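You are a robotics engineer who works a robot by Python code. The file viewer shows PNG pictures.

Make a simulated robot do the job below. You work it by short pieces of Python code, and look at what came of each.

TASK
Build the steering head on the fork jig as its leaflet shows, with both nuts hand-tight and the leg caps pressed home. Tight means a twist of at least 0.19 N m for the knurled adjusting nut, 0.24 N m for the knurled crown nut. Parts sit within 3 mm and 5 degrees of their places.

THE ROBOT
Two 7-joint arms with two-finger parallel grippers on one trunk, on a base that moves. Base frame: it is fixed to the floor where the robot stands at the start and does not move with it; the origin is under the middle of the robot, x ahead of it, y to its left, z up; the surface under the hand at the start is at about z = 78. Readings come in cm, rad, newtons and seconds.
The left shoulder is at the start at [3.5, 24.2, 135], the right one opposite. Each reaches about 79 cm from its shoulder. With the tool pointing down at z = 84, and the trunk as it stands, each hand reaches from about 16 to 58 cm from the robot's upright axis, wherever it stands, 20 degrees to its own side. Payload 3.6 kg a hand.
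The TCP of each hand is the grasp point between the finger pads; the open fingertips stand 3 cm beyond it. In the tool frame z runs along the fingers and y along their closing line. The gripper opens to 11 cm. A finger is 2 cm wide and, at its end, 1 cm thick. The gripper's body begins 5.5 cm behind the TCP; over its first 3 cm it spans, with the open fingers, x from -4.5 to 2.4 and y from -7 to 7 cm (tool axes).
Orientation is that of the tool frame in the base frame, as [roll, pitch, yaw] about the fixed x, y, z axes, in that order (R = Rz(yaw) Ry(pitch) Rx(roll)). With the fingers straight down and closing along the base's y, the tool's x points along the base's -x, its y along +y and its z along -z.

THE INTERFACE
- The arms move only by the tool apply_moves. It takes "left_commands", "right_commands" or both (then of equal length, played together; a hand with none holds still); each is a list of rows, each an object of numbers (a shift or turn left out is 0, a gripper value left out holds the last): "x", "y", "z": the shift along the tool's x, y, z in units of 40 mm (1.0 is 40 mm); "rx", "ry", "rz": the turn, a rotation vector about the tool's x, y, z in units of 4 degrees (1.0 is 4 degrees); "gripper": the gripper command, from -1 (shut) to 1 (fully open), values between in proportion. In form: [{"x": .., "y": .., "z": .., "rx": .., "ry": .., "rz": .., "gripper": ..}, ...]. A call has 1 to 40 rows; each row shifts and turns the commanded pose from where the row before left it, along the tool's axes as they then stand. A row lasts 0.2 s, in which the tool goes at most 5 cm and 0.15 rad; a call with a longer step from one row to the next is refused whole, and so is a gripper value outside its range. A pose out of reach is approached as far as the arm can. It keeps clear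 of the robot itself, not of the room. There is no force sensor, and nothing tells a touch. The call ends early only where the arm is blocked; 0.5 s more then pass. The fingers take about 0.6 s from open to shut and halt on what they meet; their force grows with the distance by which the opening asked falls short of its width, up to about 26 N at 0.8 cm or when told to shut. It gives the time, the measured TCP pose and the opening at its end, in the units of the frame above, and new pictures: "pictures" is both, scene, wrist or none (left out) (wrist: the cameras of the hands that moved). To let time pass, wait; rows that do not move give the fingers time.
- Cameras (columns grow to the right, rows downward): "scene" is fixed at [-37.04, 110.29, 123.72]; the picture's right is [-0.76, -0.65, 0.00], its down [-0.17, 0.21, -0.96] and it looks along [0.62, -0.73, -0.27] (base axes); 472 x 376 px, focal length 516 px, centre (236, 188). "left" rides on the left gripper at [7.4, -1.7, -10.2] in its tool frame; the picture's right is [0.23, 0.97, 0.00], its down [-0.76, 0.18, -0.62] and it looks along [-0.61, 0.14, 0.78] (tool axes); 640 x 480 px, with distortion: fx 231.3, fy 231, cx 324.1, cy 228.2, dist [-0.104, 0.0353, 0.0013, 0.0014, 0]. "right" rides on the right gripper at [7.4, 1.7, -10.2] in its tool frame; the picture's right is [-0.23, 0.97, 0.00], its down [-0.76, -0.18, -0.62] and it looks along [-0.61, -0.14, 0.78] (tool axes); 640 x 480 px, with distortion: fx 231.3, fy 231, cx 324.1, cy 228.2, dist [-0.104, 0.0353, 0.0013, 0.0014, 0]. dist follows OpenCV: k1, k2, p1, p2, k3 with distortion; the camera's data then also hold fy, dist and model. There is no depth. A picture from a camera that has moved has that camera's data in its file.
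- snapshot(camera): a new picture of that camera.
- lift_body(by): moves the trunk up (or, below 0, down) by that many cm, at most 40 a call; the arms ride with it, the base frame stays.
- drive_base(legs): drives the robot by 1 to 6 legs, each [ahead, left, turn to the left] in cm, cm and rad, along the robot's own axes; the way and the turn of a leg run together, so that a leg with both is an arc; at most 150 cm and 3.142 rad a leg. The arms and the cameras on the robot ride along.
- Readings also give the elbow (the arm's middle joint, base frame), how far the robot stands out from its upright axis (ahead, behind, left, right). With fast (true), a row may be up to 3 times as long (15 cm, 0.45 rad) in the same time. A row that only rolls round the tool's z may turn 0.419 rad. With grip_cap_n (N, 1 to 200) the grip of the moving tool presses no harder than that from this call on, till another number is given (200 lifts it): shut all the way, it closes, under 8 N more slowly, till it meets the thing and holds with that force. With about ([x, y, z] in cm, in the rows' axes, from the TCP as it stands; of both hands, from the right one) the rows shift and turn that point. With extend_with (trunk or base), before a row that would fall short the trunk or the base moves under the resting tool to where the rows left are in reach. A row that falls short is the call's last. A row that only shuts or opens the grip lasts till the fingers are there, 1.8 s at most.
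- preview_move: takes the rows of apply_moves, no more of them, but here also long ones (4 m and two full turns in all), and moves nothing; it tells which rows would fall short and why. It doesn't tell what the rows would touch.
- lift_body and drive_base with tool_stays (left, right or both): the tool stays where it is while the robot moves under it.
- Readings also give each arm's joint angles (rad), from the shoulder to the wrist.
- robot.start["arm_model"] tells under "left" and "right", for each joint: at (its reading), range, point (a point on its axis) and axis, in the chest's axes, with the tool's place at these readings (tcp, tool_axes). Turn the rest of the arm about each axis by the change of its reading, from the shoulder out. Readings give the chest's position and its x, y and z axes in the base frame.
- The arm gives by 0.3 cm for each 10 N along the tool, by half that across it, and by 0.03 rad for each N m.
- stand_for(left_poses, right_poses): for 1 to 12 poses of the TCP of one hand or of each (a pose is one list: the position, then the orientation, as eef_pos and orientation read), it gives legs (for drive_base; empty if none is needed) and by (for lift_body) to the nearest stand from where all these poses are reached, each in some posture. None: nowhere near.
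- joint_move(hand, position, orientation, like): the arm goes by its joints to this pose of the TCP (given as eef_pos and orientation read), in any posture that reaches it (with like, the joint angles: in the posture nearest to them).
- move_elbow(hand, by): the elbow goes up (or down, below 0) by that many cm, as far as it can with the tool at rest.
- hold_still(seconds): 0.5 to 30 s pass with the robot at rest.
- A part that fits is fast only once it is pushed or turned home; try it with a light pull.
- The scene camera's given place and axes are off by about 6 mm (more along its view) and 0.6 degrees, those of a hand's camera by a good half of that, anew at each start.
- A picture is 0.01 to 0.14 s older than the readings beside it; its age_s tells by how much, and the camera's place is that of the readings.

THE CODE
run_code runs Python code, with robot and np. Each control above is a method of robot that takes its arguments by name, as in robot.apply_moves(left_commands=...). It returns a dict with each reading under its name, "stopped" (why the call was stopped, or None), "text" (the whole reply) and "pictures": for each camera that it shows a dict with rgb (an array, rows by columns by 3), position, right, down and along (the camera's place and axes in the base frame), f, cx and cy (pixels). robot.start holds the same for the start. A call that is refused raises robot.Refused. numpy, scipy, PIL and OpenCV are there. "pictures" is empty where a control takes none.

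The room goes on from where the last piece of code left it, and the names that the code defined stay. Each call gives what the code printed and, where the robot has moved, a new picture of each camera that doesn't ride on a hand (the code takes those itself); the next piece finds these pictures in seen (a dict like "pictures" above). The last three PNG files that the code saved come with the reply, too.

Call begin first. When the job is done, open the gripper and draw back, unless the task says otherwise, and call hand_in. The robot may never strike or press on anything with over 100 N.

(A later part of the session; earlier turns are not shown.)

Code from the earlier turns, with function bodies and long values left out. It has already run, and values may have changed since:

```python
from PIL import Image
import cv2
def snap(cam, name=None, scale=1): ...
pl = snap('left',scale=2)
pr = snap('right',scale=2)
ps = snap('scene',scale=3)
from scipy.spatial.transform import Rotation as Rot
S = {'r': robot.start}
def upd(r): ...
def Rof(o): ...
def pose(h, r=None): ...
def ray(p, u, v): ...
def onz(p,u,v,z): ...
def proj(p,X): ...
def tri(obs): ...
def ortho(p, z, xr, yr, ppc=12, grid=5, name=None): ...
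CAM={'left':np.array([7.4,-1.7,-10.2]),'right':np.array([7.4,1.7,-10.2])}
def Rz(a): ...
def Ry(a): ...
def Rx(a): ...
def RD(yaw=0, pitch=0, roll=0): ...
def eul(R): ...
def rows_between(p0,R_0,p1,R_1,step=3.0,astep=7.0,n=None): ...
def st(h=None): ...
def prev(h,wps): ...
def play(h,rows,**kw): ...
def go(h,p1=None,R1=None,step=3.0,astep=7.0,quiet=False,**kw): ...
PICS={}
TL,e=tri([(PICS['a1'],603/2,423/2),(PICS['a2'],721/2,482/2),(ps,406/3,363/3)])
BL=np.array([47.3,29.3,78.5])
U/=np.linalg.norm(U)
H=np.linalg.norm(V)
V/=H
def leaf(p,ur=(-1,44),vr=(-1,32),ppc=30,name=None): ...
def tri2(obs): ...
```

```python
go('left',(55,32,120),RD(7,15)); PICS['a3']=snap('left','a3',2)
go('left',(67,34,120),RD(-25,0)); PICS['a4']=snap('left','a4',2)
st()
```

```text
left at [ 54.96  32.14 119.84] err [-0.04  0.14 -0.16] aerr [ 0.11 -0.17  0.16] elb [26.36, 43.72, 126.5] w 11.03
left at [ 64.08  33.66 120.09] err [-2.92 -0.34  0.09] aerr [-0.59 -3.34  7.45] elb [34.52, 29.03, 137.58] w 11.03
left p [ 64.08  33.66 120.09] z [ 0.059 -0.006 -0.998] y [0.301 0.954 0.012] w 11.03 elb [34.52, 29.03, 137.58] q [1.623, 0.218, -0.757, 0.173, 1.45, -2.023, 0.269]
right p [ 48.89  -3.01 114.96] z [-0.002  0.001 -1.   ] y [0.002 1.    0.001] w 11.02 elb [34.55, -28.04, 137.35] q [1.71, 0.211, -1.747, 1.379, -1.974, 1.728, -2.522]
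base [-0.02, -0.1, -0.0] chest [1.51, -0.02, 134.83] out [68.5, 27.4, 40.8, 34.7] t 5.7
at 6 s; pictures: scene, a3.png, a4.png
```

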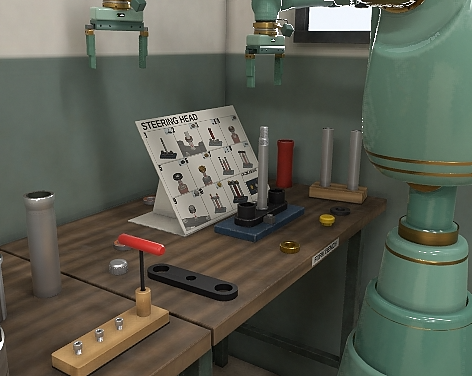

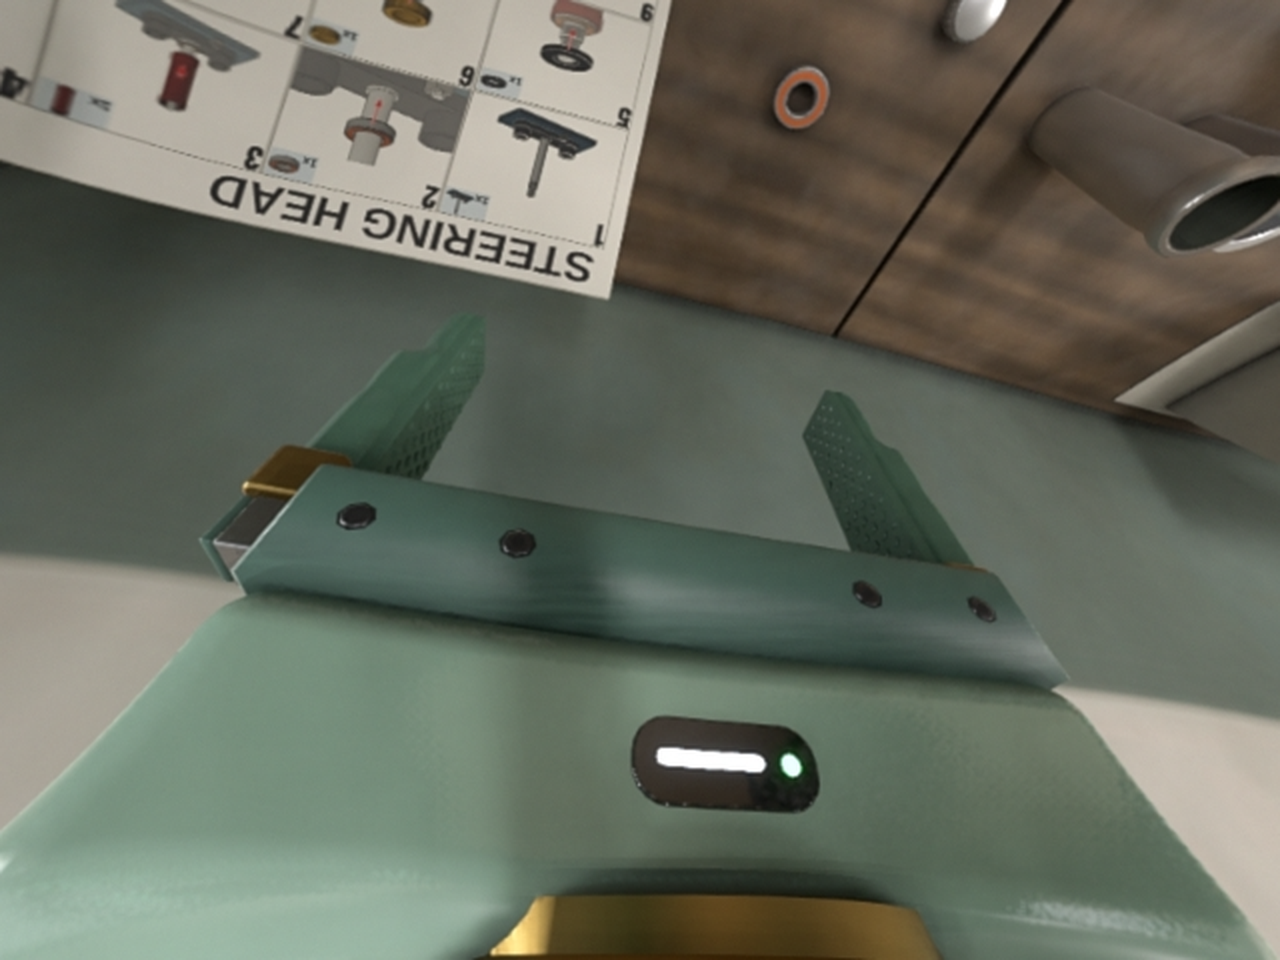

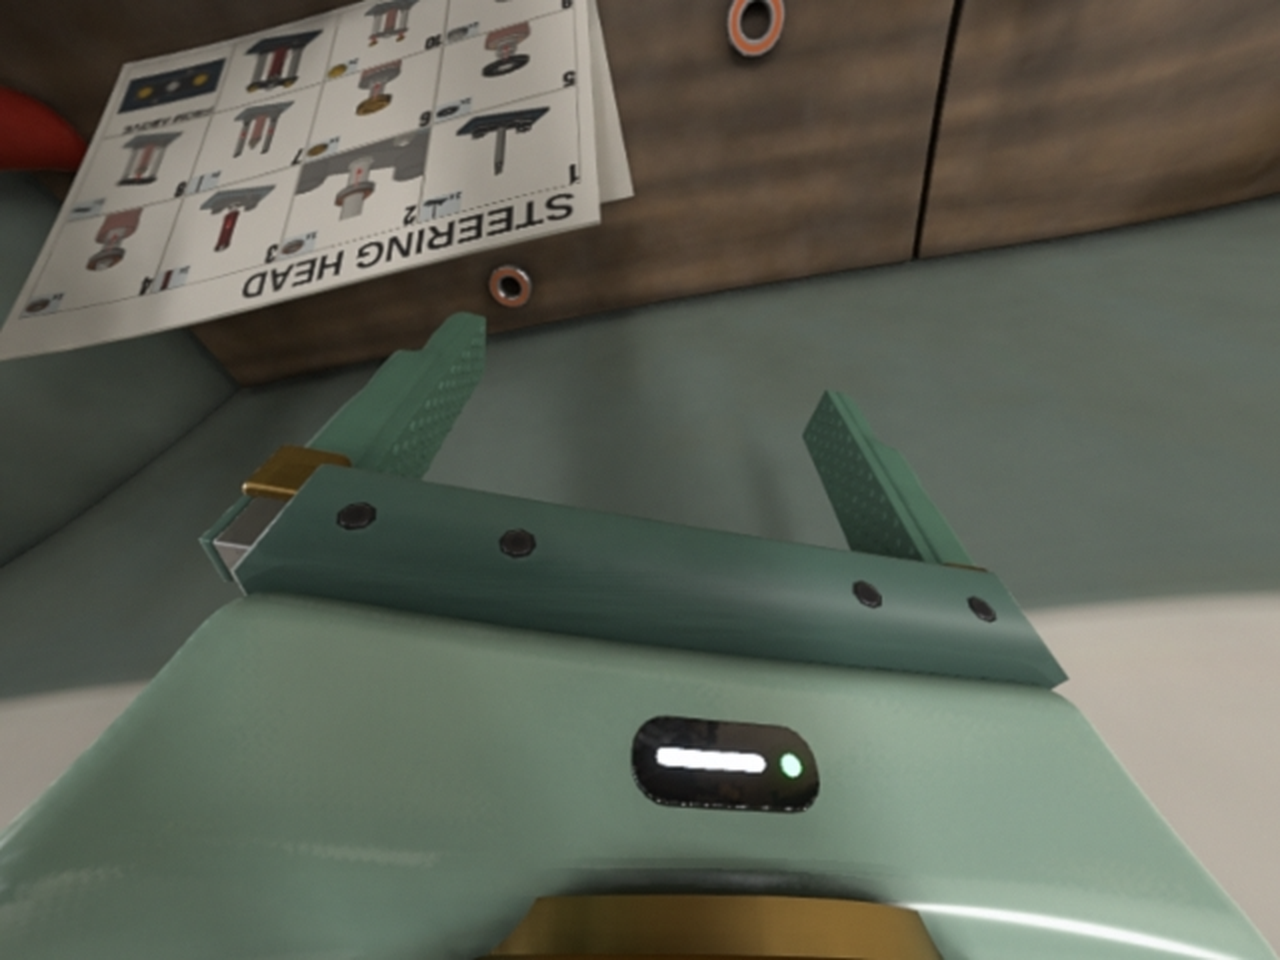

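```python
p=PICS['a4']
print('b2',onz(p,511/2,286/2,78.2), tri([(p,511/2,286/2),(ps,450/3,596/3)]))
print('back edge',onz(p,240/2,388/2,77.1),onz(p,600/2,313/2,77.1),onz(p,916/2,259/2,77.1),'leaf base',onz(p,634/2,195/2,77.3))
ortho(p,77.2,(40,90),(-35,70),name='o1')
go('left',(50,36,118),RD(0,0))
r=upd(robot.drive_base(legs=[[0,14,0]])); st()
```

```text
b2 [74.891 16.914 78.2  ] (array([73.987, 17.675, 80.584]), [[-0.2, -0.2], [-0.2, -0.0]])
back edge [ 85.646 -27.369  77.1  ] [79.62 26.54 77.1 ] [75.235 63.513 77.1  ] leaf base [66.696 31.902 77.3  ]
left at [ 49.85  36.33 118.07] err [-0.15  0.33  0.07] aerr [ 0.43 -0.29 -0.15] elb [24.22, 46.82, 128.59] w 11.03
left p [ 49.91  49.93 118.09] z [ 0.005  0.008 -1.   ] y [0.003 1.    0.008] w 11.03 elb [24.22, 60.97, 128.48] q [1.216, 0.881, -0.899, 1.511, 2.22, -2.445, 1.436]
right p [ 48.76  10.75 114.81] z [ 0.     0.003 -1.   ] y [0.002 1.    0.003] w 11.02 elb [34.42, -14.27, 137.38] q [1.707, 0.211, -1.749, 1.379, -1.976, 1.724, -2.52]
base [0.24, 13.86, 0.001] chest [1.57, 13.66, 134.88] out [54.6, 27.4, 54.2, 34.9] t 9.9
at 10 s; pictures: scene, o1.png
```

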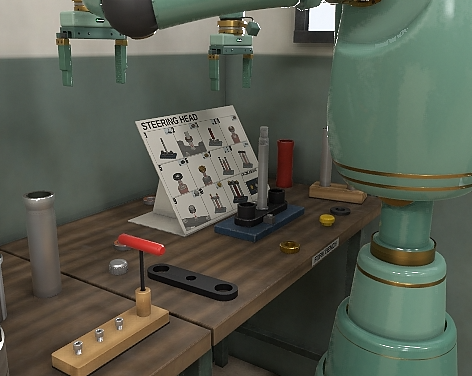

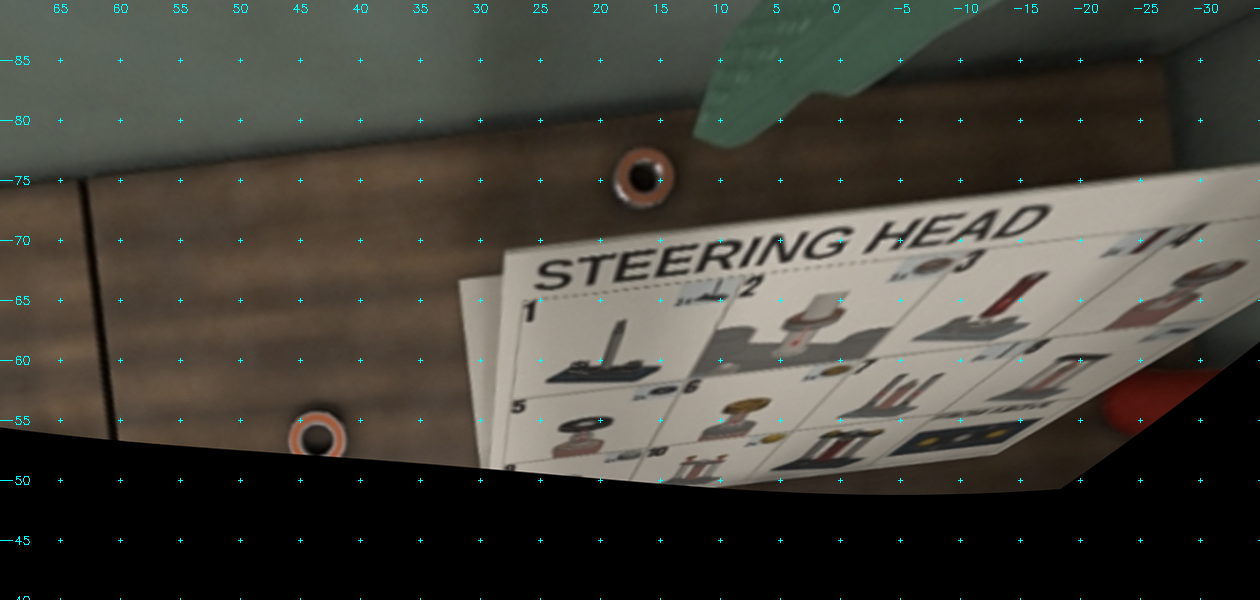

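```python
AM=robot.start['arm_model']
def chest(r=None):
    r=r or S['r']; return np.array(r['chest position']), np.array(r['chest axes']).T
def fk(h,q,ch=None):
    m=AM[h]; cp,cR=ch or chest()
    R=np.eye(3); t=np.zeros(3); pts=[]; axs=[]
    for i in range(7):
        a=np.array(m['axis'][i]); a/=np.linalg.norm(a); c=np.array(m['point'][i])
        pts.append(R@c+t); axs.append(R@a)
        Ri=Rot.from_rotvec(a*(q[i]-m['at'][i])).as_matrix()
        t=R@(c-Ri@c)+t; R=R@Ri
    p=R@np.array(m['tcp'])+t; Rt=R@np.array(m['tool_axes']).T
    return cp+cR@p, cR@Rt, cp+np.array(pts)@cR.T, np.array(axs)@cR.T
for h in ['left','right']:
    p,R,pts,_=fk(h,S['r'][h+'_joint angles']); print(p,pose(h)[0],np.degrees(Rot.from_matrix(R@pose(h)[1].T).as_rotvec())); print(pts)
r=prev('left',[((30,45,100),RD(0,-10))]); print(r.keys())
r=prev('right',[((30,-5,112),RD(0,-15))])
```

```text
[ 49.758  49.912 117.857] [ 49.91  49.93 118.09] [ 0.062 -0.021  0.055]
[[  3.515  31.01  134.858]
 [  3.517  37.81  134.869]
 [  9.013  45.034 132.58 ]
 [ 24.17   60.43  128.252]
 [ 33.393  58.595 130.481]
 [ 49.657  49.753 136.861]
 [ 49.681  49.799 131.357]]
[ 48.8    10.68  114.697] [ 48.76  10.75 114.81] [-0.072  0.018  0.162]
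[[  3.504  -3.73  134.792]
 [  3.502 -10.53  134.781]
 [ 12.605 -12.498 135.653]
 [ 34.516 -14.271 137.226]
 [ 40.902  -7.068 136.332]
 [ 48.805  10.647 133.702]
 [ 48.808  10.664 128.197]]
every row is in reach
dict_keys(['stopped', 'text', 'every row is in reach', 'pictures'])
every row is in reach
at 10 s; pictures: scene
```

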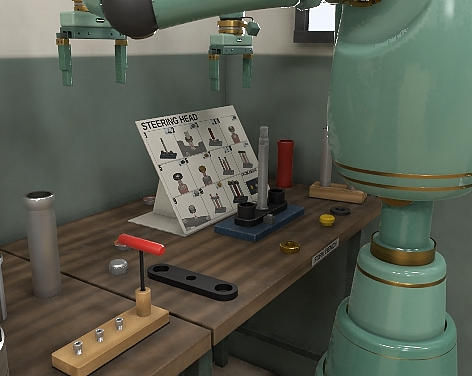

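```python
DB={}
def shot(h,name,save=True,scale=2,flip=True):
    r=robot.snapshot(camera=h); p=dict(r['pictures'][h]); 
    rr=r if (h+'_eef_pos') in r else S['r']
    if h!='scene':
        p['tp'],p['tR']=pose(h,rr); p['w']=rr[h+'_gripper_width']; p['q']=rr[h+'_joint angles']
    p['h']=h; DB[name]=p
    if save:
        im=Image.fromarray(p['rgb']); im=im.resize((int(im.width*scale),int(im.height*scale)),Image.LANCZOS); im.save(name+'.png')
    return p
print(robot.snapshot(camera='left').keys())
go('left',(33,40,104),RD(0,-15),step=4); p=shot('left','s1',False); ortho(p,77.3,(10,65),(5,80),ppc=16,name='o1')
go('right',(32,-3,113),RD(0,-15),step=4); p=shot('right','s2',False); ortho(p,77.3,(10,70),(-40,35),ppc=16,name='o2')
st()
```

```text
dict_keys(['stopped', 'text', 'taken', 'pictures'])
left at [ 32.85  40.13 103.76] err [-0.15  0.13 -0.24] aerr [ 0.14 -0.22 -0.13] elb [18.56, 62.06, 122.13] w 11.03
STOPPED: stopped in row 6 (right hand): the arm was blocked; the commanded pose is now the measured one
right at [ 32.38  -2.73 113.05] err [0.38 0.27 0.05] aerr [ 0.2  -0.68 -0.14] elb [28.02, -29.92, 136.51] w 11.02
left p [ 32.88  40.18 103.9 ] z [-0.255  0.003 -0.967] y [0.002 1.    0.003] w 11.03 elb [18.56, 62.06, 122.13] q [0.846, 0.955, -1.065, 2.035, 2.129, -2.208, 1.765]
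right p [ 32.38  -2.73 113.05] z [-0.247  0.004 -0.969] y [0.002 1.    0.003] w 11.02 elb [28.02, -29.92, 136.51] q [1.693, 0.764, -1.787, 2.112, -1.901, 1.758, -2.375]
base [0.24, 13.84, 0.001] chest [1.48, 14.06, 135.19] out [43.2, 27.5, 55.6, 50.4] t 13.7
at 14 s; pictures: scene, o1.png, o2.png
```

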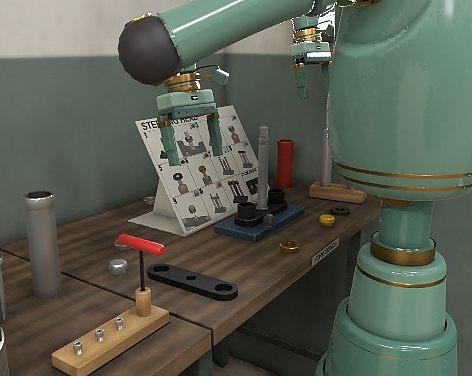

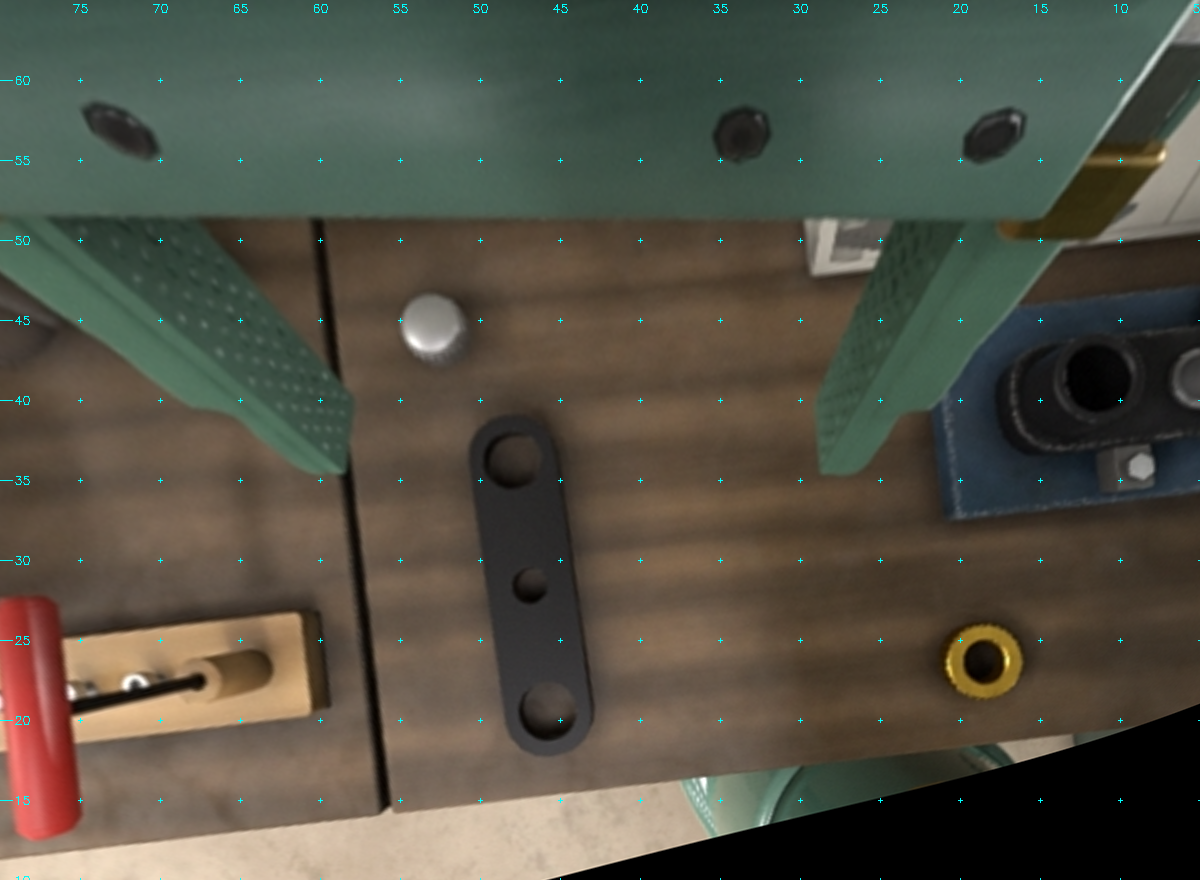

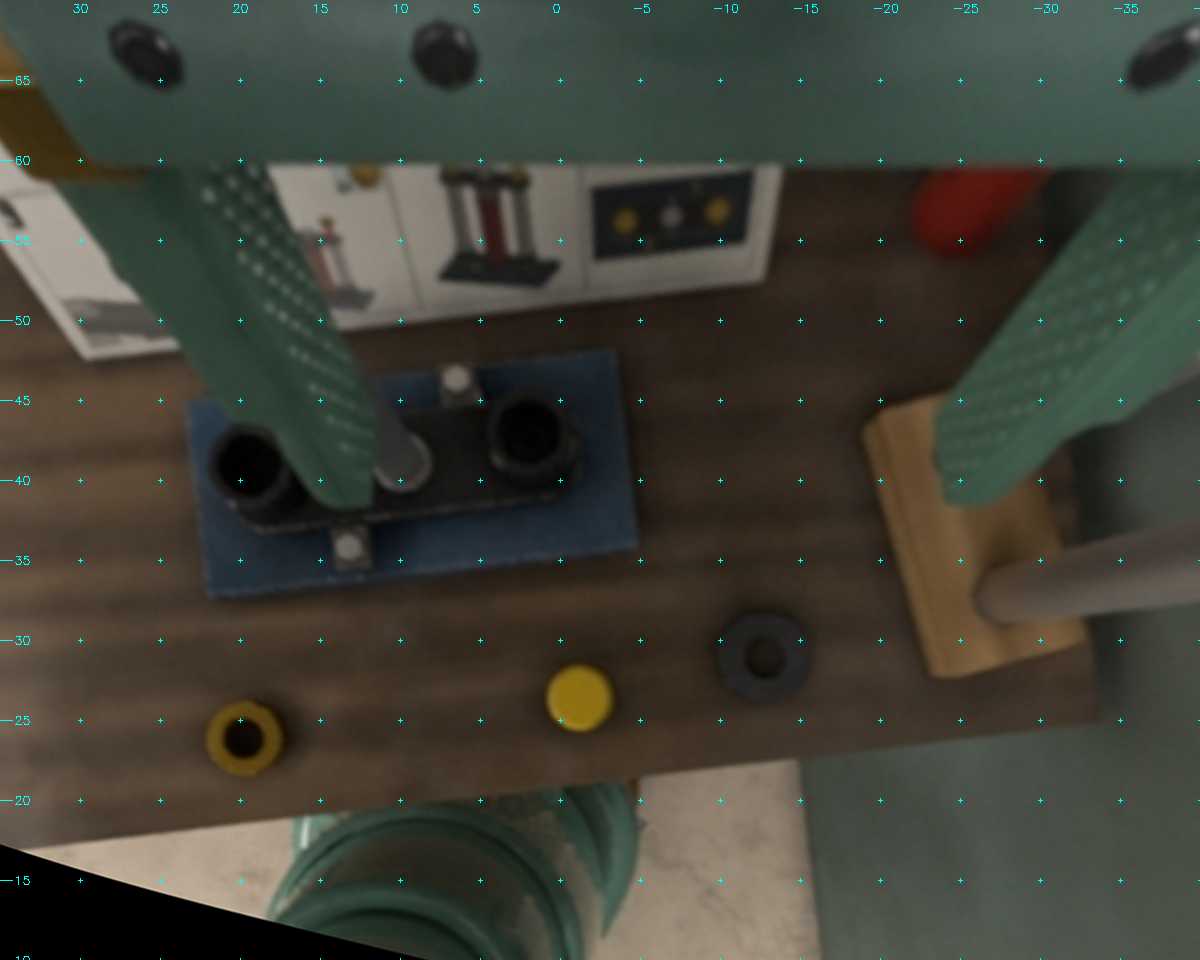

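```python
print(S['r']['text'])
go('right',(38,2,114),RD(0,-10),step=1.5)
r=upd(robot.move_elbow(hand='right',by=-12)); print(r['text'])
```

```text
time_s: 13.7
left_eef_pos: [32.88, 40.18, 103.9]
left_orientation: [3.139, -0.258, 3.14]
left_gripper_width: 11.03
left_joint angles: [0.846, 0.955, -1.065, 2.035, 2.129, -2.208, 1.765]
left_elbow: [18.56, 62.06, 122.13]
right_eef_pos: [32.38, -2.73, 113.05]
right_orientation: [3.138, -0.25, 3.14]
right_gripper_width: 11.02
right_joint angles: [1.693, 0.764, -1.787, 2.112, -1.901, 1.758, -2.375]
right_elbow: [28.02, -29.92, 136.51]
right joints allow a turn about the tool's z of: [5.934, -0.698]
trunk travel left (down, up): [-46.4, 29.9]
robot x, y, heading: [0.24, 13.84, 0.001]
stands out: [43.2, 27.5, 55.6, 50.4]
chest position: [1.48, 14.06, 135.19]
chest axes: [[0.9992, -0.0002, -0.0409], [0.0002, 1.0, -0.0006], [0.0409, 0.0005, 0.9992]]
stopped in row 6 (right hand): the arm was blocked; the commanded pose is now the measured one
right at [ 37.9    2.08 114.04] err [-0.1   0.08  0.04] aerr [0.09 0.14 0.42] elb [30.98, -24.8, 137.19] w 11.02
time_s: 16.5
left_eef_pos: [32.87, 40.16, 103.9]
left_orientation: [3.139, -0.258, 3.14]
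left_gripper_width: 11.03
left_joint angles: [0.843, 0.955, -1.063, 2.032, 2.126, -2.206, 1.761]
left_elbow: [18.68, 62.01, 122.04]
right_eef_pos: [37.89, 2.06, 114.03]
right_orientation: [3.134, -0.175, -3.136]
right_gripper_width: 11.02
right_joint angles: [1.216, 0.531, -1.168, 1.899, -2.602, 2.443, -2.773]
right_elbow: [30.05, -23.67, 125.06]
trunk travel left (down, up): [-46.4, 29.9]
robot x, y, heading: [0.24, 13.84, 0.001]
stands out: [46.7, 27.4, 55.6, 44.6]
chest position: [1.62, 14.0, 135.14]
chest axes: [[0.9992, 0.0, -0.0406], [0.0, 1.0, -0.0001], [0.0406, 0.0001, 0.9992]]
at 17 s; pictures: scene
```

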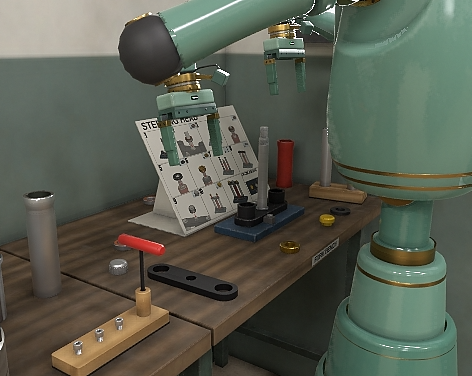

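```python
p=shot('scene','sc',False)
im=cv2.resize(p['rgb'],None,fx=3,fy=3,interpolation=cv2.INTER_CUBIC)
for h in ['left','right']:
    tp,R,pts,ax=fk(h,S['r'][h+'_joint angles'])
    P=np.vstack([pts,tp,tp+R@CAM[h]])
    for i,X in enumerate(P):
        u=((proj(p,X)+0.5)*3).astype(int); d=(X-p['position'])@p['along']
        cv2.circle(im,tuple(u.tolist()),3,(255,0,0),-1); cv2.putText(im,h[0]+str(i),tuple(u.tolist()),0,0.6,(255,255,0),1)
        if i in(5,): cv2.circle(im,tuple(u.tolist()),int(5*516*3/d),(255,0,0),1)
    print(P)
Image.fromarray(im).save('ov.png')
```

```text
[[  3.56   31.35  135.089]
 [  3.56   38.15  135.089]
 [  7.444  45.793 131.329]
 [ 19.004  62.148 122.142]
 [ 26.508  56.109 121.346]
 [ 37.815  40.149 122.29 ]
 [ 36.403  40.156 116.97 ]
 [ 32.959  40.168 103.914]
 [ 28.409  38.457 115.665]]
[[  3.559  -3.39  135.083]
 [  3.56  -10.19  135.083]
 [ 11.004 -14.93  131.983]
 [ 30.088 -23.675 125.266]
 [ 35.535 -15.9   127.095]
 [ 41.273   1.995 132.576]
 [ 40.309   2.022 127.156]
 [ 37.926   2.065 113.867]
 [ 32.432   3.695 125.219]]
at 17 s; pictures: ov.png
```

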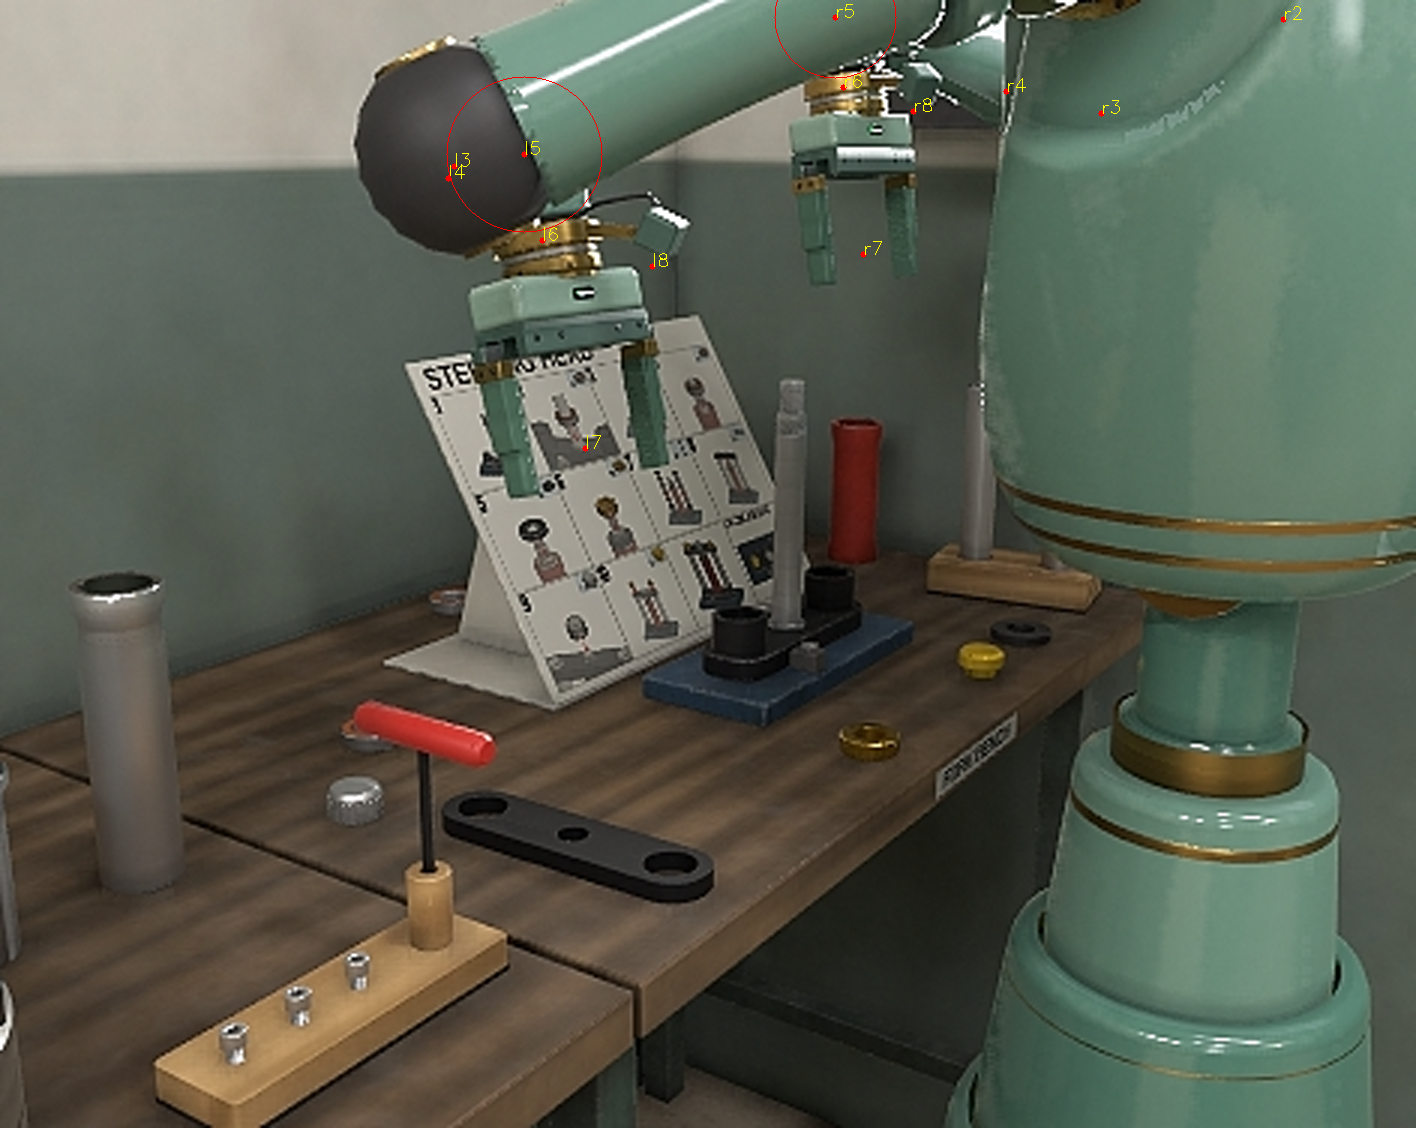

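```python
TH=np.radians(6.6); BX=np.array([np.cos(TH),np.sin(TH),0]); BY=np.array([-np.sin(TH),np.cos(TH),0]); ZT=77.3
def sd_box(P,c,Rb,hs):
    q=np.abs((P-c)@Rb)-hs
    return np.linalg.norm(np.maximum(q,0),axis=1)+np.minimum(q.max(1),0)
def sd_cyl(P,x,y,r,z0,z1):
    a=np.hypot(P[:,0]-x,P[:,1]-y)-r; b=np.abs(P[:,2]-(z0+z1)/2)-(z1-z0)/2
    return np.hypot(np.maximum(a,0),np.maximum(b,0))+np.minimum(np.maximum(a,b),0)
RB=np.stack([BX,BY,[0,0,1]],1); NL=np.cross(U,V)
OB={
 'rwall':lambda P:(P-np.array([25,-34.2,0]))@BY,
 'bwall':lambda P:-(P-np.array([79.6,26.5,0]))@BX,
 'table':lambda P:sd_box(P,np.array([19.3,15,ZT-2])+BX*31+BY*40,RB,np.array([31,90,2])),
 'leaflet':lambda P:sd_box(P,BL+U*21.3+V*14.6,np.stack([U,V,NL],1),np.array([21.5,15.6,0.5])),
 'leafbase':lambda P:sd_box(P,np.array([47.3,29.4,ZT+.2])+BX*9.8-BY*21.2,RB,np.array([9.8,21.4,0.3])),
 'leafstrut':lambda P:sd_box(P,np.array([47.3,29.4,ZT+9])+BX*14.5-BY*21.2,RB,np.array([5,13,9])),
 'jig':lambda P:sd_box(P,np.array([40,8.8,ZT+1]),RB,np.array([6,13,1])),
 'crown':lambda P:sd_box(P,np.array([40,8.8,ZT+3]),RB,np.array([3.5,11,1])),
 'stem':lambda P:sd_cyl(P,40.2,8.6,1.3,ZT,103.7),
 'red':lambda P:sd_cyl(P,55.6,-23.5,2.8,ZT,94),
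 'legA':lambda P:sd_cyl(P,40.4,-22.7,1.7,ZT,99.6),
 'legB':lambda P:sd_cyl(P,31.5,-25,1.7,ZT,99.6),
 'grey':lambda P:sd_cyl(P,46,66.5,3,ZT,97),
 'grey2':lambda P:sd_cyl(P,46,77,4,ZT,92),
 'tkey':lambda P:sd_cyl(P,23,64,5,ZT,96),
}
def hand_pts(h,w=11):
    L=[]
    for s in (1,-1):
        for z in np.arange(-5.5,2.6,1.0):
            t=0.5 if z>-0.5 else 0.9
            for x in(-.5,.5): L.append([x,s*(w/2+t),z,t,0])
    for x in (-4.5,-1,2.4):
        for y in np.linspace(-7,7,8):
            for z in (-5.5,-8,-10.5): L.append([x,y,z,0,1])
    for z in (-12,-15): L.append([0,0,z,3.6,2])
    L.append([0,0,-19,4.8,2])
    c=CAM[h]; L.append([c[0]+1.2,c[1]*1.15,c[2]-1.7,2.4,3]); L.append([*c,0.8,3])
    return np.array(L)
PN=['finger','body','wrist','cam','fore','elbow','upper']
def body_pts(h,q,ch,w,tp=None,tR=None):
    p,R,pts,_=fk(h,q,ch)
    if tp is not None: p,R=tp,tR
    Hh=hand_pts(h,w); P=[p+Hh[:,:3]@R.T]; r=[Hh[:,3]]; k=[Hh[:,4]]
    t=np.linspace(0,1,8)[1:-1,None]
    P+= [pts[4]+(pts[5]-pts[4])*t, pts[4][None], pts[3][None], pts[1]+(pts[3]-pts[1])*t]
    r+= [np.full(6,4.8),[5.2],[6.8],np.full(6,6.5)]; k+=[np.full(6,4),[4],[5],np.full(6,6)]
    return np.vstack(P),np.concatenate(r),np.concatenate(k).astype(int)
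def clear(h,q,ch=None,w=11,skip=(),tp=None,tR=None):
    P,r,k=body_pts(h,q,ch,w,tp,tR); out={}
    for n,f in OB.items():
        if n in skip: continue
        d=f(P)-r
        for kk in set(k):
            out[(n,PN[kk])]=d[k==kk].min()
    return out
def ik(h,q0,pt,Rt,ch=None,it=40,qn=None):
    q=np.array(q0,float); rg=np.array(AM[h]['range'])
    for i in range(it):
        p,R,pts,ax=fk(h,q,ch)
        e=np.r_[pt-p,20*Rot.from_matrix(Rt@R.T).as_rotvec()]
        if np.linalg.norm(e)<0.02: break
        J=np.vstack([np.cross(ax,p-pts).T,20*ax.T])
        if np.linalg.norm(e)>6: e=e*6/np.linalg.norm(e)
        free=np.ones(7,bool)
        for _ in range(3):
            Jf=J*free; dq=Jf.T@np.linalg.solve(Jf@Jf.T+0.5*np.eye(6),e)
            bad=((q+dq<rg[:,0]+.02)&(dq<0))|((q+dq>rg[:,1]-.02)&(dq>0))
            if not (bad&free).any(): break
            free&=~bad
        q=np.clip(q+dq,rg[:,0]+.02,rg[:,1]-.02)
    p,R,_,_=fk(h,q,ch)
    return q,np.linalg.norm(np.r_[pt-p,20*Rot.from_matrix(Rt@R.T).as_rotvec()])
def sim(h,wps,w=None,skip=(),q=None,ch=None,thr=3.0,verbose=True):
    if q is None: q=np.array(S['r'][h+'_joint angles']); p,R=pose(h)
    else: p,R,_,_=fk(h,q,ch)
    w=S['r'][h+'_gripper_width'] if w is None else w
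    best={}; emax=0
    for p1,R1 in wps:
        p1=np.array(p1,float); rv=Rot.from_matrix(R.T@R1).as_rotvec()
        n=max(1,int(np.ceil(max(np.linalg.norm(p1-p)/2,np.degrees(np.linalg.norm(rv))/6))))
        for i in range(1,n+1):
            pt=p+(p1-p)*i/n; Rt=R@Rot.from_rotvec(rv*i/n).as_matrix()
            q,e=ik(h,q,pt,Rt,ch); emax=max(emax,e)
            for k,v in clear(h,q,ch,w,skip,pt,Rt).items(): best[k]=min(best.get(k,99),v)
        p,R=p1,R1
    low={k:round(float(v),1) for k,v in sorted(best.items(),key=lambda kv:kv[1]) if v<thr}
    if verbose: print('sim',h,'ikerr %.2f'%emax,'q',q.round(2),'elb',fk(h,q,ch)[2][3].round(1),low)
    return q,emax,best
def mv(h,p1=None,R1=None,margin=1.0,skip=(),w=None,**kw):
    p,R=pose(h); p1=p if p1 is None else np.array(p1,float); R1=R if R1 is None else R1
    q,e,best=sim(h,[(p1,R1)],skip=skip,w=w,verbose=False)
    k=min(best,key=best.get)
    armmin=min(v for kk,v in best.items() if kk[1] in('elbow','upper','fore'))
    if best[k]<margin or e>0.7 or armmin<2:
        sim(h,[(p1,R1)],skip=skip,w=w); raise RuntimeError('unsafe move')
    r=go(h,p1,R1,**kw)
    de=fk(h,q)[2][3]-np.array(r[h+'_elbow'])
    if np.linalg.norm(de)>3: print('  elbow differs from model by',de.round(1))
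    if r['stopped']: raise RuntimeError('stopped')
    return r
# replay the move that hit the wall, as a check on the model
sim('right',[((32,-3,113),RD(0,-15))],q=np.array([1.707,0.211,-1.749,1.379,-1.976,1.724,-2.52]))
sim('left',[((33,40,104),RD(0,-15))],q=np.array([1.216, 0.881, -0.899, 1.511, 2.22, -2.445, 1.436]));
```

```text
sim right ikerr 0.00 q [ 1.68  0.78 -1.78  2.13 -1.91  1.77 -2.38] elb [ 27.8 -30.1 136.1] {('rwall', 'elbow'): -3.0, ('rwall', 'upper'): 0.5}
sim left ikerr 0.00 q [ 0.85  0.95 -1.07  2.03  2.13 -2.21  1.77] elb [ 19.2  62.1 122.2] {}
at 17 s; pictures: none, as the robot has not moved
```

```python
sim('right',[((52,-10,124),RD(0,0))])
VL=[((42,32,104),RD(0,10)),((42,32,104),RD(-40,10)),((42,36,102),RD(-80,0)),((42,30,112),RD(-120,-5)),((40,24,113),RD(-165,-10)),((40,26,113),RD(-120,-35)),((42,22,113),RD(-50,-15)),((46,18,113),RD(0,35)),((46,20,112),RD(35,10)),((46,15,114),RD(60,0)),((40,24,112),RD(10,-15))]
q=None
for v in VL:
    q,e,b=sim('left',[v],q=q)
```

```text
sim right ikerr 0.00 q [ 2.04  0.63 -2.    1.43 -1.75  1.76 -2.98] elb [ 28.3 -26.5 145.1] {('rwall', 'elbow'): -0.9, ('rwall', 'upper'): 2.3}
sim left ikerr 0.00 q [ 0.82  0.68 -1.01  1.98  1.59 -2.11  1.77] elb [ 22.9  55.7 117.8] {}
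sim left ikerr 0.02 q [ 0.77  0.7  -0.92  1.97  1.63 -2.01  0.95] elb [ 21.8  56.5 117.4] {}
sim left ikerr 0.00 q [ 0.8   0.71 -0.95  1.84  1.75 -2.15  0.24] elb [ 22.1  56.7 117.9] {}
sim left ikerr 0.00 q [ 1.13  0.59 -1.1   1.93  2.14 -2.48  0.04] elb [ 28.3  53.4 123.5] {}
sim left ikerr 0.02 q [ 1.06  0.43 -1.06  2.03  2.13 -2.67 -0.45] elb [ 29.3  48.9 120.9] {}
sim left ikerr 0.00 q [ 1.57  0.32 -1.75  1.96  2.24 -2.58  0.57] elb [ 34.1  45.1 133.4] {}
sim left ikerr 0.00 q [ 1.59  0.31 -1.66  1.59  2.38 -2.12  1.14] elb [ 34.2  44.8 134.3] {}
sim left ikerr 0.00 q [ 1.53  0.37 -1.7   1.97  1.4  -1.82  2.25] elb [ 33.6  46.7 132.2] {}
sim left ikerr 0.00 q [ 1.57  0.33 -1.66  1.67  1.96 -1.86  2.56] elb [ 34.   45.4 133.7] {}
sim left ikerr 0.00 q [ 1.62  0.2  -1.65  1.47  2.15 -1.8   2.88] elb [ 34.7  41.6 135.2] {}
sim left ikerr 0.00 q [ 1.44  0.51 -1.5   1.72  2.34 -1.99  2.05] elb [ 31.9  50.7 130.5] {}
at 17 s; pictures: none, as the robot has not moved
```

```python
for v in [((56,-6,114),RD(0,10)),((58,-8,116),RD(0,25)),((60,-10,118),RD(0,40)),((55,-12,112),RD(0,20))]:
    sim('right',[v],thr=5)
```

```text
sim right ikerr 0.00 q [ 1.38  0.57 -1.27  1.42 -2.54  1.93 -2.97] elb [ 30.8 -24.6 129.5] {('rwall', 'elbow'): 1.9, ('rwall', 'upper'): 4.7}
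sim right ikerr 0.00 q [ 1.21  0.62 -1.03  1.58 -2.82  1.88 -2.97] elb [ 28.8 -26.4 126. ] {('rwall', 'elbow'): 0.4, ('rwall', 'upper'): 3.4}
sim right ikerr 0.00 q [ 1.22  0.74 -1.1   1.69 -2.83  1.58 -2.76] elb [ 27.  -29.3 126.9] {('rwall', 'elbow'): -2.2, ('rwall', 'upper'): 1.2, ('rwall', 'fore'): 3.5}
sim right ikerr 0.00 q [ 1.13  0.75 -1.04  1.64 -2.73  1.83 -2.98] elb [ 26.  -29.6 125.1] {('rwall', 'elbow'): -2.4, ('rwall', 'upper'): 1.1, ('rwall', 'fore'): 2.6}
at 17 s; pictures: none, as the robot has not moved
```

```python
sim('left',[((14,52,104),RD(0,-25))])
mv('left',(14,52,104),RD(0,-25),step=4); p=shot('left','f1'); ortho(p,15,(-50,70),(-45,110),ppc=7,grid=10,name='o1');
```

```text
sim left ikerr 0.00 q [ 0.42  1.68 -1.05  2.41  1.93 -1.63  1.25] elb [  4.6  69.4 136.4] {}
left at [ 13.98  51.9  103.69] err [-0.02 -0.1  -0.31] aerr [-0.24 -0.02 -0.21] elb [4.65, 69.37, 136.17] w 11.03
at 19 s; pictures: scene, f1.png, o1.png
```

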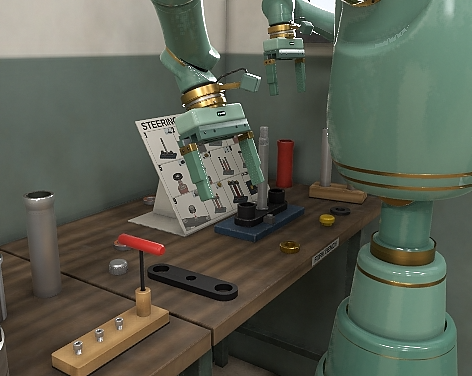

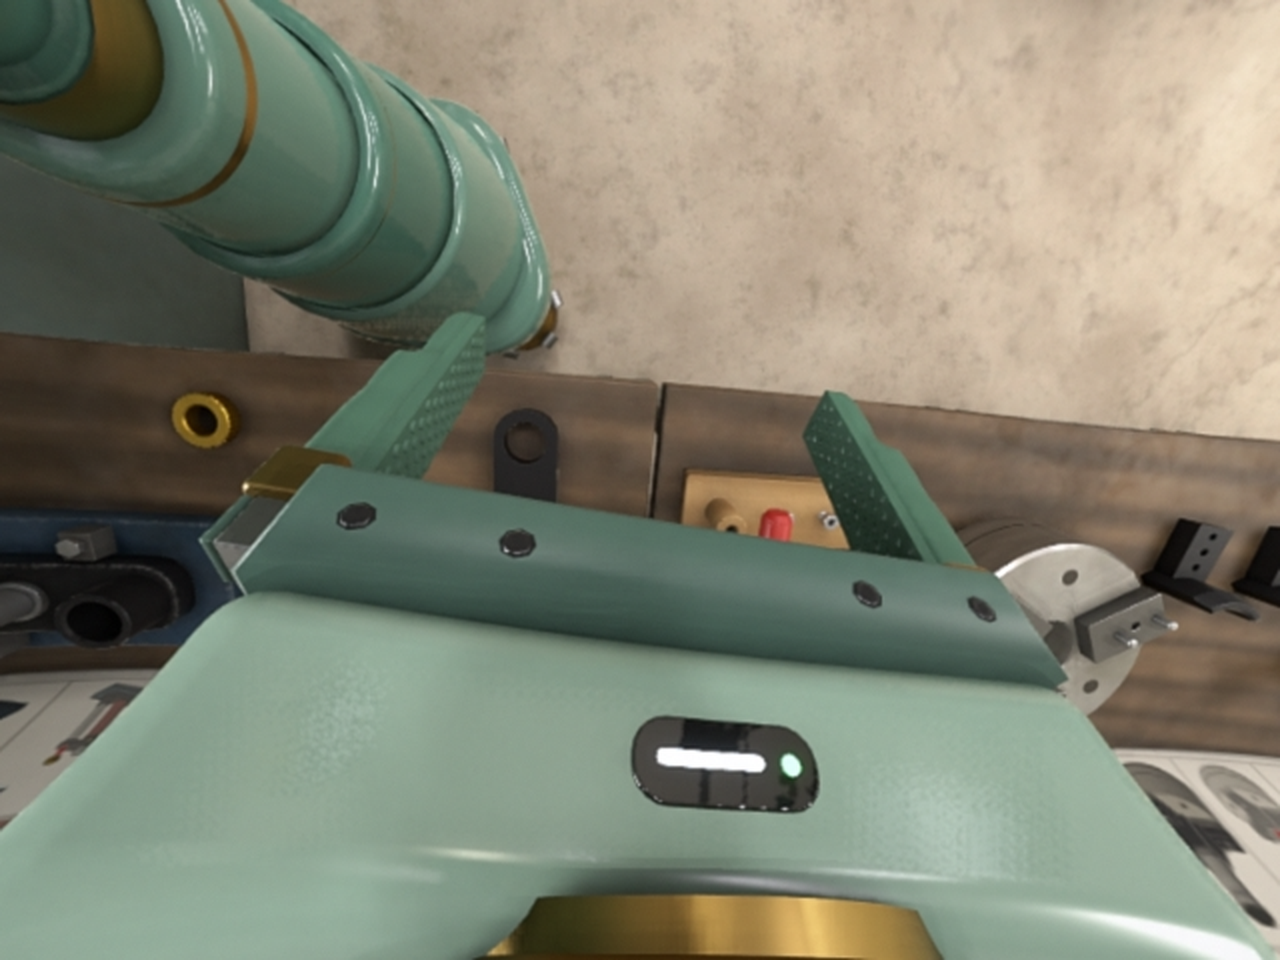

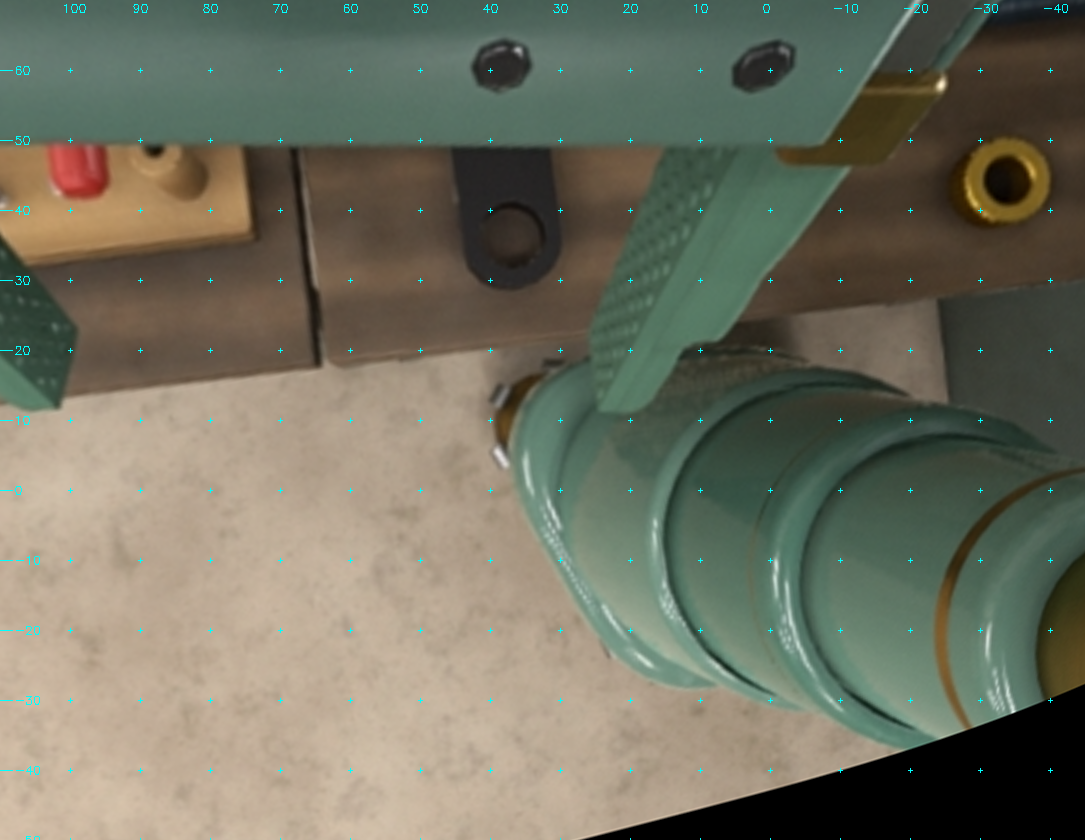

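```python
mv('left',(38,36,112),RD(0,0),step=4)
r=upd(robot.drive_base(legs=[[0,7,0]])); st()
for v in [((45,-8,114),RD(0,0)),((50,-10,114),RD(0,0)),((52,-10,112),RD(20,0))]:
    sim('right',[v],thr=8)
```

```text
left at [ 38.13  36.   112.33] err [0.13 0.   0.33] aerr [0.15 0.06 0.38] elb [23.37, 60.17, 124.53] w 11.03
left p [ 38.09  42.9  112.27] z [ 0.001  0.004 -1.   ] y [-0.006  1.     0.004] w 11.03 elb [23.19, 67.03, 124.75] q [1.072, 0.857, -1.042, 2.108, 2.168, -2.313, 1.981]
right p [ 37.92   9.01 113.91] z [-0.174  0.002 -0.985] y [-0.006  1.     0.004] w 11.02 elb [30.04, -16.92, 125.11] q [1.225, 0.529, -1.171, 1.901, -2.597, 2.445, -2.772]
base [0.24, 20.59, 0.003] chest [1.44, 20.79, 134.99] out [46.7, 27.4, 53.3, 44.6] t 22.5
sim right ikerr 0.00 q [ 1.41  0.96 -1.36  1.8  -2.34  2.01 -2.98] elb [ 23.4 -27.2 131.4] {('rwall', 'elbow'): 0.3, ('rwall', 'upper'): 4.3, ('rwall', 'fore'): 5.7, ('stem', 'finger'): 7.2}
sim right ikerr 0.01 q [ 1.79  0.85 -1.9   1.54 -1.94  1.65 -2.98] elb [ 25.8 -25.1 138. ] {('rwall', 'elbow'): 2.0, ('rwall', 'upper'): 5.8, ('rwall', 'fore'): 6.0, ('stem', 'finger'): 7.2}
sim right ikerr 3.70 q [ 1.94  0.78 -2.2   1.62 -1.84  1.31 -2.98] elb [ 26.6 -23.6 140.9] {('rwall', 'elbow'): 3.5, ('stem', 'finger'): 6.6, ('rwall', 'upper'): 7.1, ('rwall', 'fore'): 7.8}
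at 22 s; pictures: scene
```

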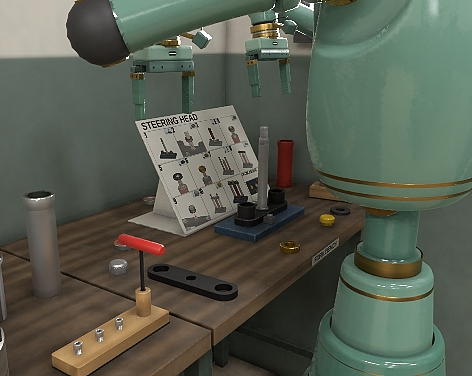

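```python
for v in [((55,-4,114),RD(-30,0)),((55,-4,120),RD(-45,0)),((56,-6,118),RD(-60,0)),((56,-8,118),RD(-60,-10))]:
    sim('right',[v],thr=10)
```

```text
sim right ikerr 0.00 q [ 1.3   0.57 -1.08  1.28 -2.72  2.24 -2.81] elb [ 30.2 -18.  127.8] {('stem', 'finger'): 7.7, ('rwall', 'elbow'): 7.9, ('leaflet', 'finger'): 8.4}
sim right ikerr 0.00 q [ 1.42  0.56 -1.09  1.27 -2.76  2.4  -2.64] elb [ 30.9 -17.9 131. ] {('rwall', 'elbow'): 7.8, ('stem', 'finger'): 8.6}
sim right ikerr 0.00 q [ 1.36  0.56 -1.02  1.21 -2.83  2.38 -2.46] elb [ 30.7 -17.8 129.5] {('rwall', 'elbow'): 7.6, ('stem', 'finger'): 8.3}
sim right ikerr 0.00 q [ 1.37  0.57 -0.99  1.05 -2.71  2.39 -2.58] elb [ 30.5 -18.3 129.9] {('rwall', 'elbow'): 7.0, ('stem', 'finger'): 8.2, ('rwall', 'fore'): 9.6}
at 22 s; pictures: none, as the robot has not moved
```

```python
mv('right',(56,-6,118),RD(-60,0),step=3)
VL=[((42,34,104),RD(0,10)),((42,34,104),RD(-40,10)),((42,36,102),RD(-80,0)),((42,30,112),RD(-120,-5)),((40,24,113),RD(-165,-10)),((40,26,113),RD(-120,-30)),((42,22,113),RD(-50,-15)),((46,18,113),RD(0,35)),((46,22,112),RD(35,10)),((44,18,114),RD(55,0)),((40,24,112),RD(10,-15)),((38,26,100),RD(-20,-10))]
for i,v in enumerate(VL):
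    mv('left',*v,step=4,astep=8); shot('left','cl%d'%i,False)
def sheet(names,name,cols=3,sc=0.7):
    ims=[cv2.resize(DB[n]['rgb'][:330],None,fx=sc,fy=sc,interpolation=cv2.INTER_AREA) for n in names]
    while len(ims)%cols: ims.append(ims[0]*0)
    Image.fromarray(np.vstack([np.hstack(ims[i:i+cols]) for i in range(0,len(ims),cols)])).save(name+'.png')
sheet(['cl%d'%i for i in range(12)],'sh',sc=0.8)
```

```text
right at [ 56.12  -6.02 118.1 ] err [ 0.12 -0.02  0.1 ] aerr [0.05 0.14 0.09] elb [30.51, -19.14, 132.71] w 11.02
  elbow differs from model by [ 0.2  1.3 -3.1]
left at [ 41.86  33.81 104.17] err [-0.14 -0.19  0.17] aerr [ 0.15  0.14 -0.24] elb [25.17, 58.8, 116.77] w 11.03
left at [ 42.17  34.07 103.96] err [ 0.17  0.07 -0.04] aerr [-0.13  0.07  0.06] elb [23.89, 60.02, 116.39] w 11.03
left at [ 41.84  36.02 101.93] err [-0.16  0.02 -0.07] aerr [0.23 0.01 0.38] elb [24.68, 58.84, 116.82] w 11.03
left at [ 42.08  30.03 112.24] err [0.08 0.03 0.24] aerr [ 0.   -0.31 -0.38] elb [31.16, 54.85, 124.1] w 11.03
left at [ 40.16  24.01 112.87] err [ 0.16  0.01 -0.13] aerr [ 0.07 -0.13 -0.04] elb [32.37, 50.87, 124.27] w 11.03
  elbow differs from model by [-1.  -1.3 -3.1]
left at [ 39.83  26.03 113.08] err [-0.17  0.03  0.08] aerr [-0.12 -0.02  0.46] elb [34.58, 46.39, 135.03] w 11.03
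left at [ 41.91  22.14 112.84] err [-0.09  0.14 -0.16] aerr [-0.14  0.36 -0.41] elb [34.62, 44.81, 135.97] w 11.03
left at [ 46.    17.66 113.16] err [ 0.   -0.34  0.16] aerr [-0.12 -0.29  0.29] elb [34.75, 45.43, 137.28] w 11.03
left at [ 46.04  22.29 112.08] err [0.04 0.29 0.08] aerr [-0.12  0.02 -0.32] elb [34.6, 47.1, 137.44] w 11.03
left at [ 44.01  17.98 113.96] err [ 0.01 -0.02 -0.04] aerr [0.44 0.43 0.5 ] elb [34.5, 44.31, 138.95] w 11.03
left at [ 39.92  23.85 111.82] err [-0.08 -0.15 -0.18] aerr [-0.17 -0.19 -0.4 ] elb [34.24, 51.33, 133.4] w 11.03
left at [38.13 26.15 99.9 ] err [ 0.13  0.15 -0.1 ] aerr [ 0.15 -0.02  0.12] elb [32.39, 51.76, 125.48] w 11.03
at 46 s; pictures: scene, sh.png
```

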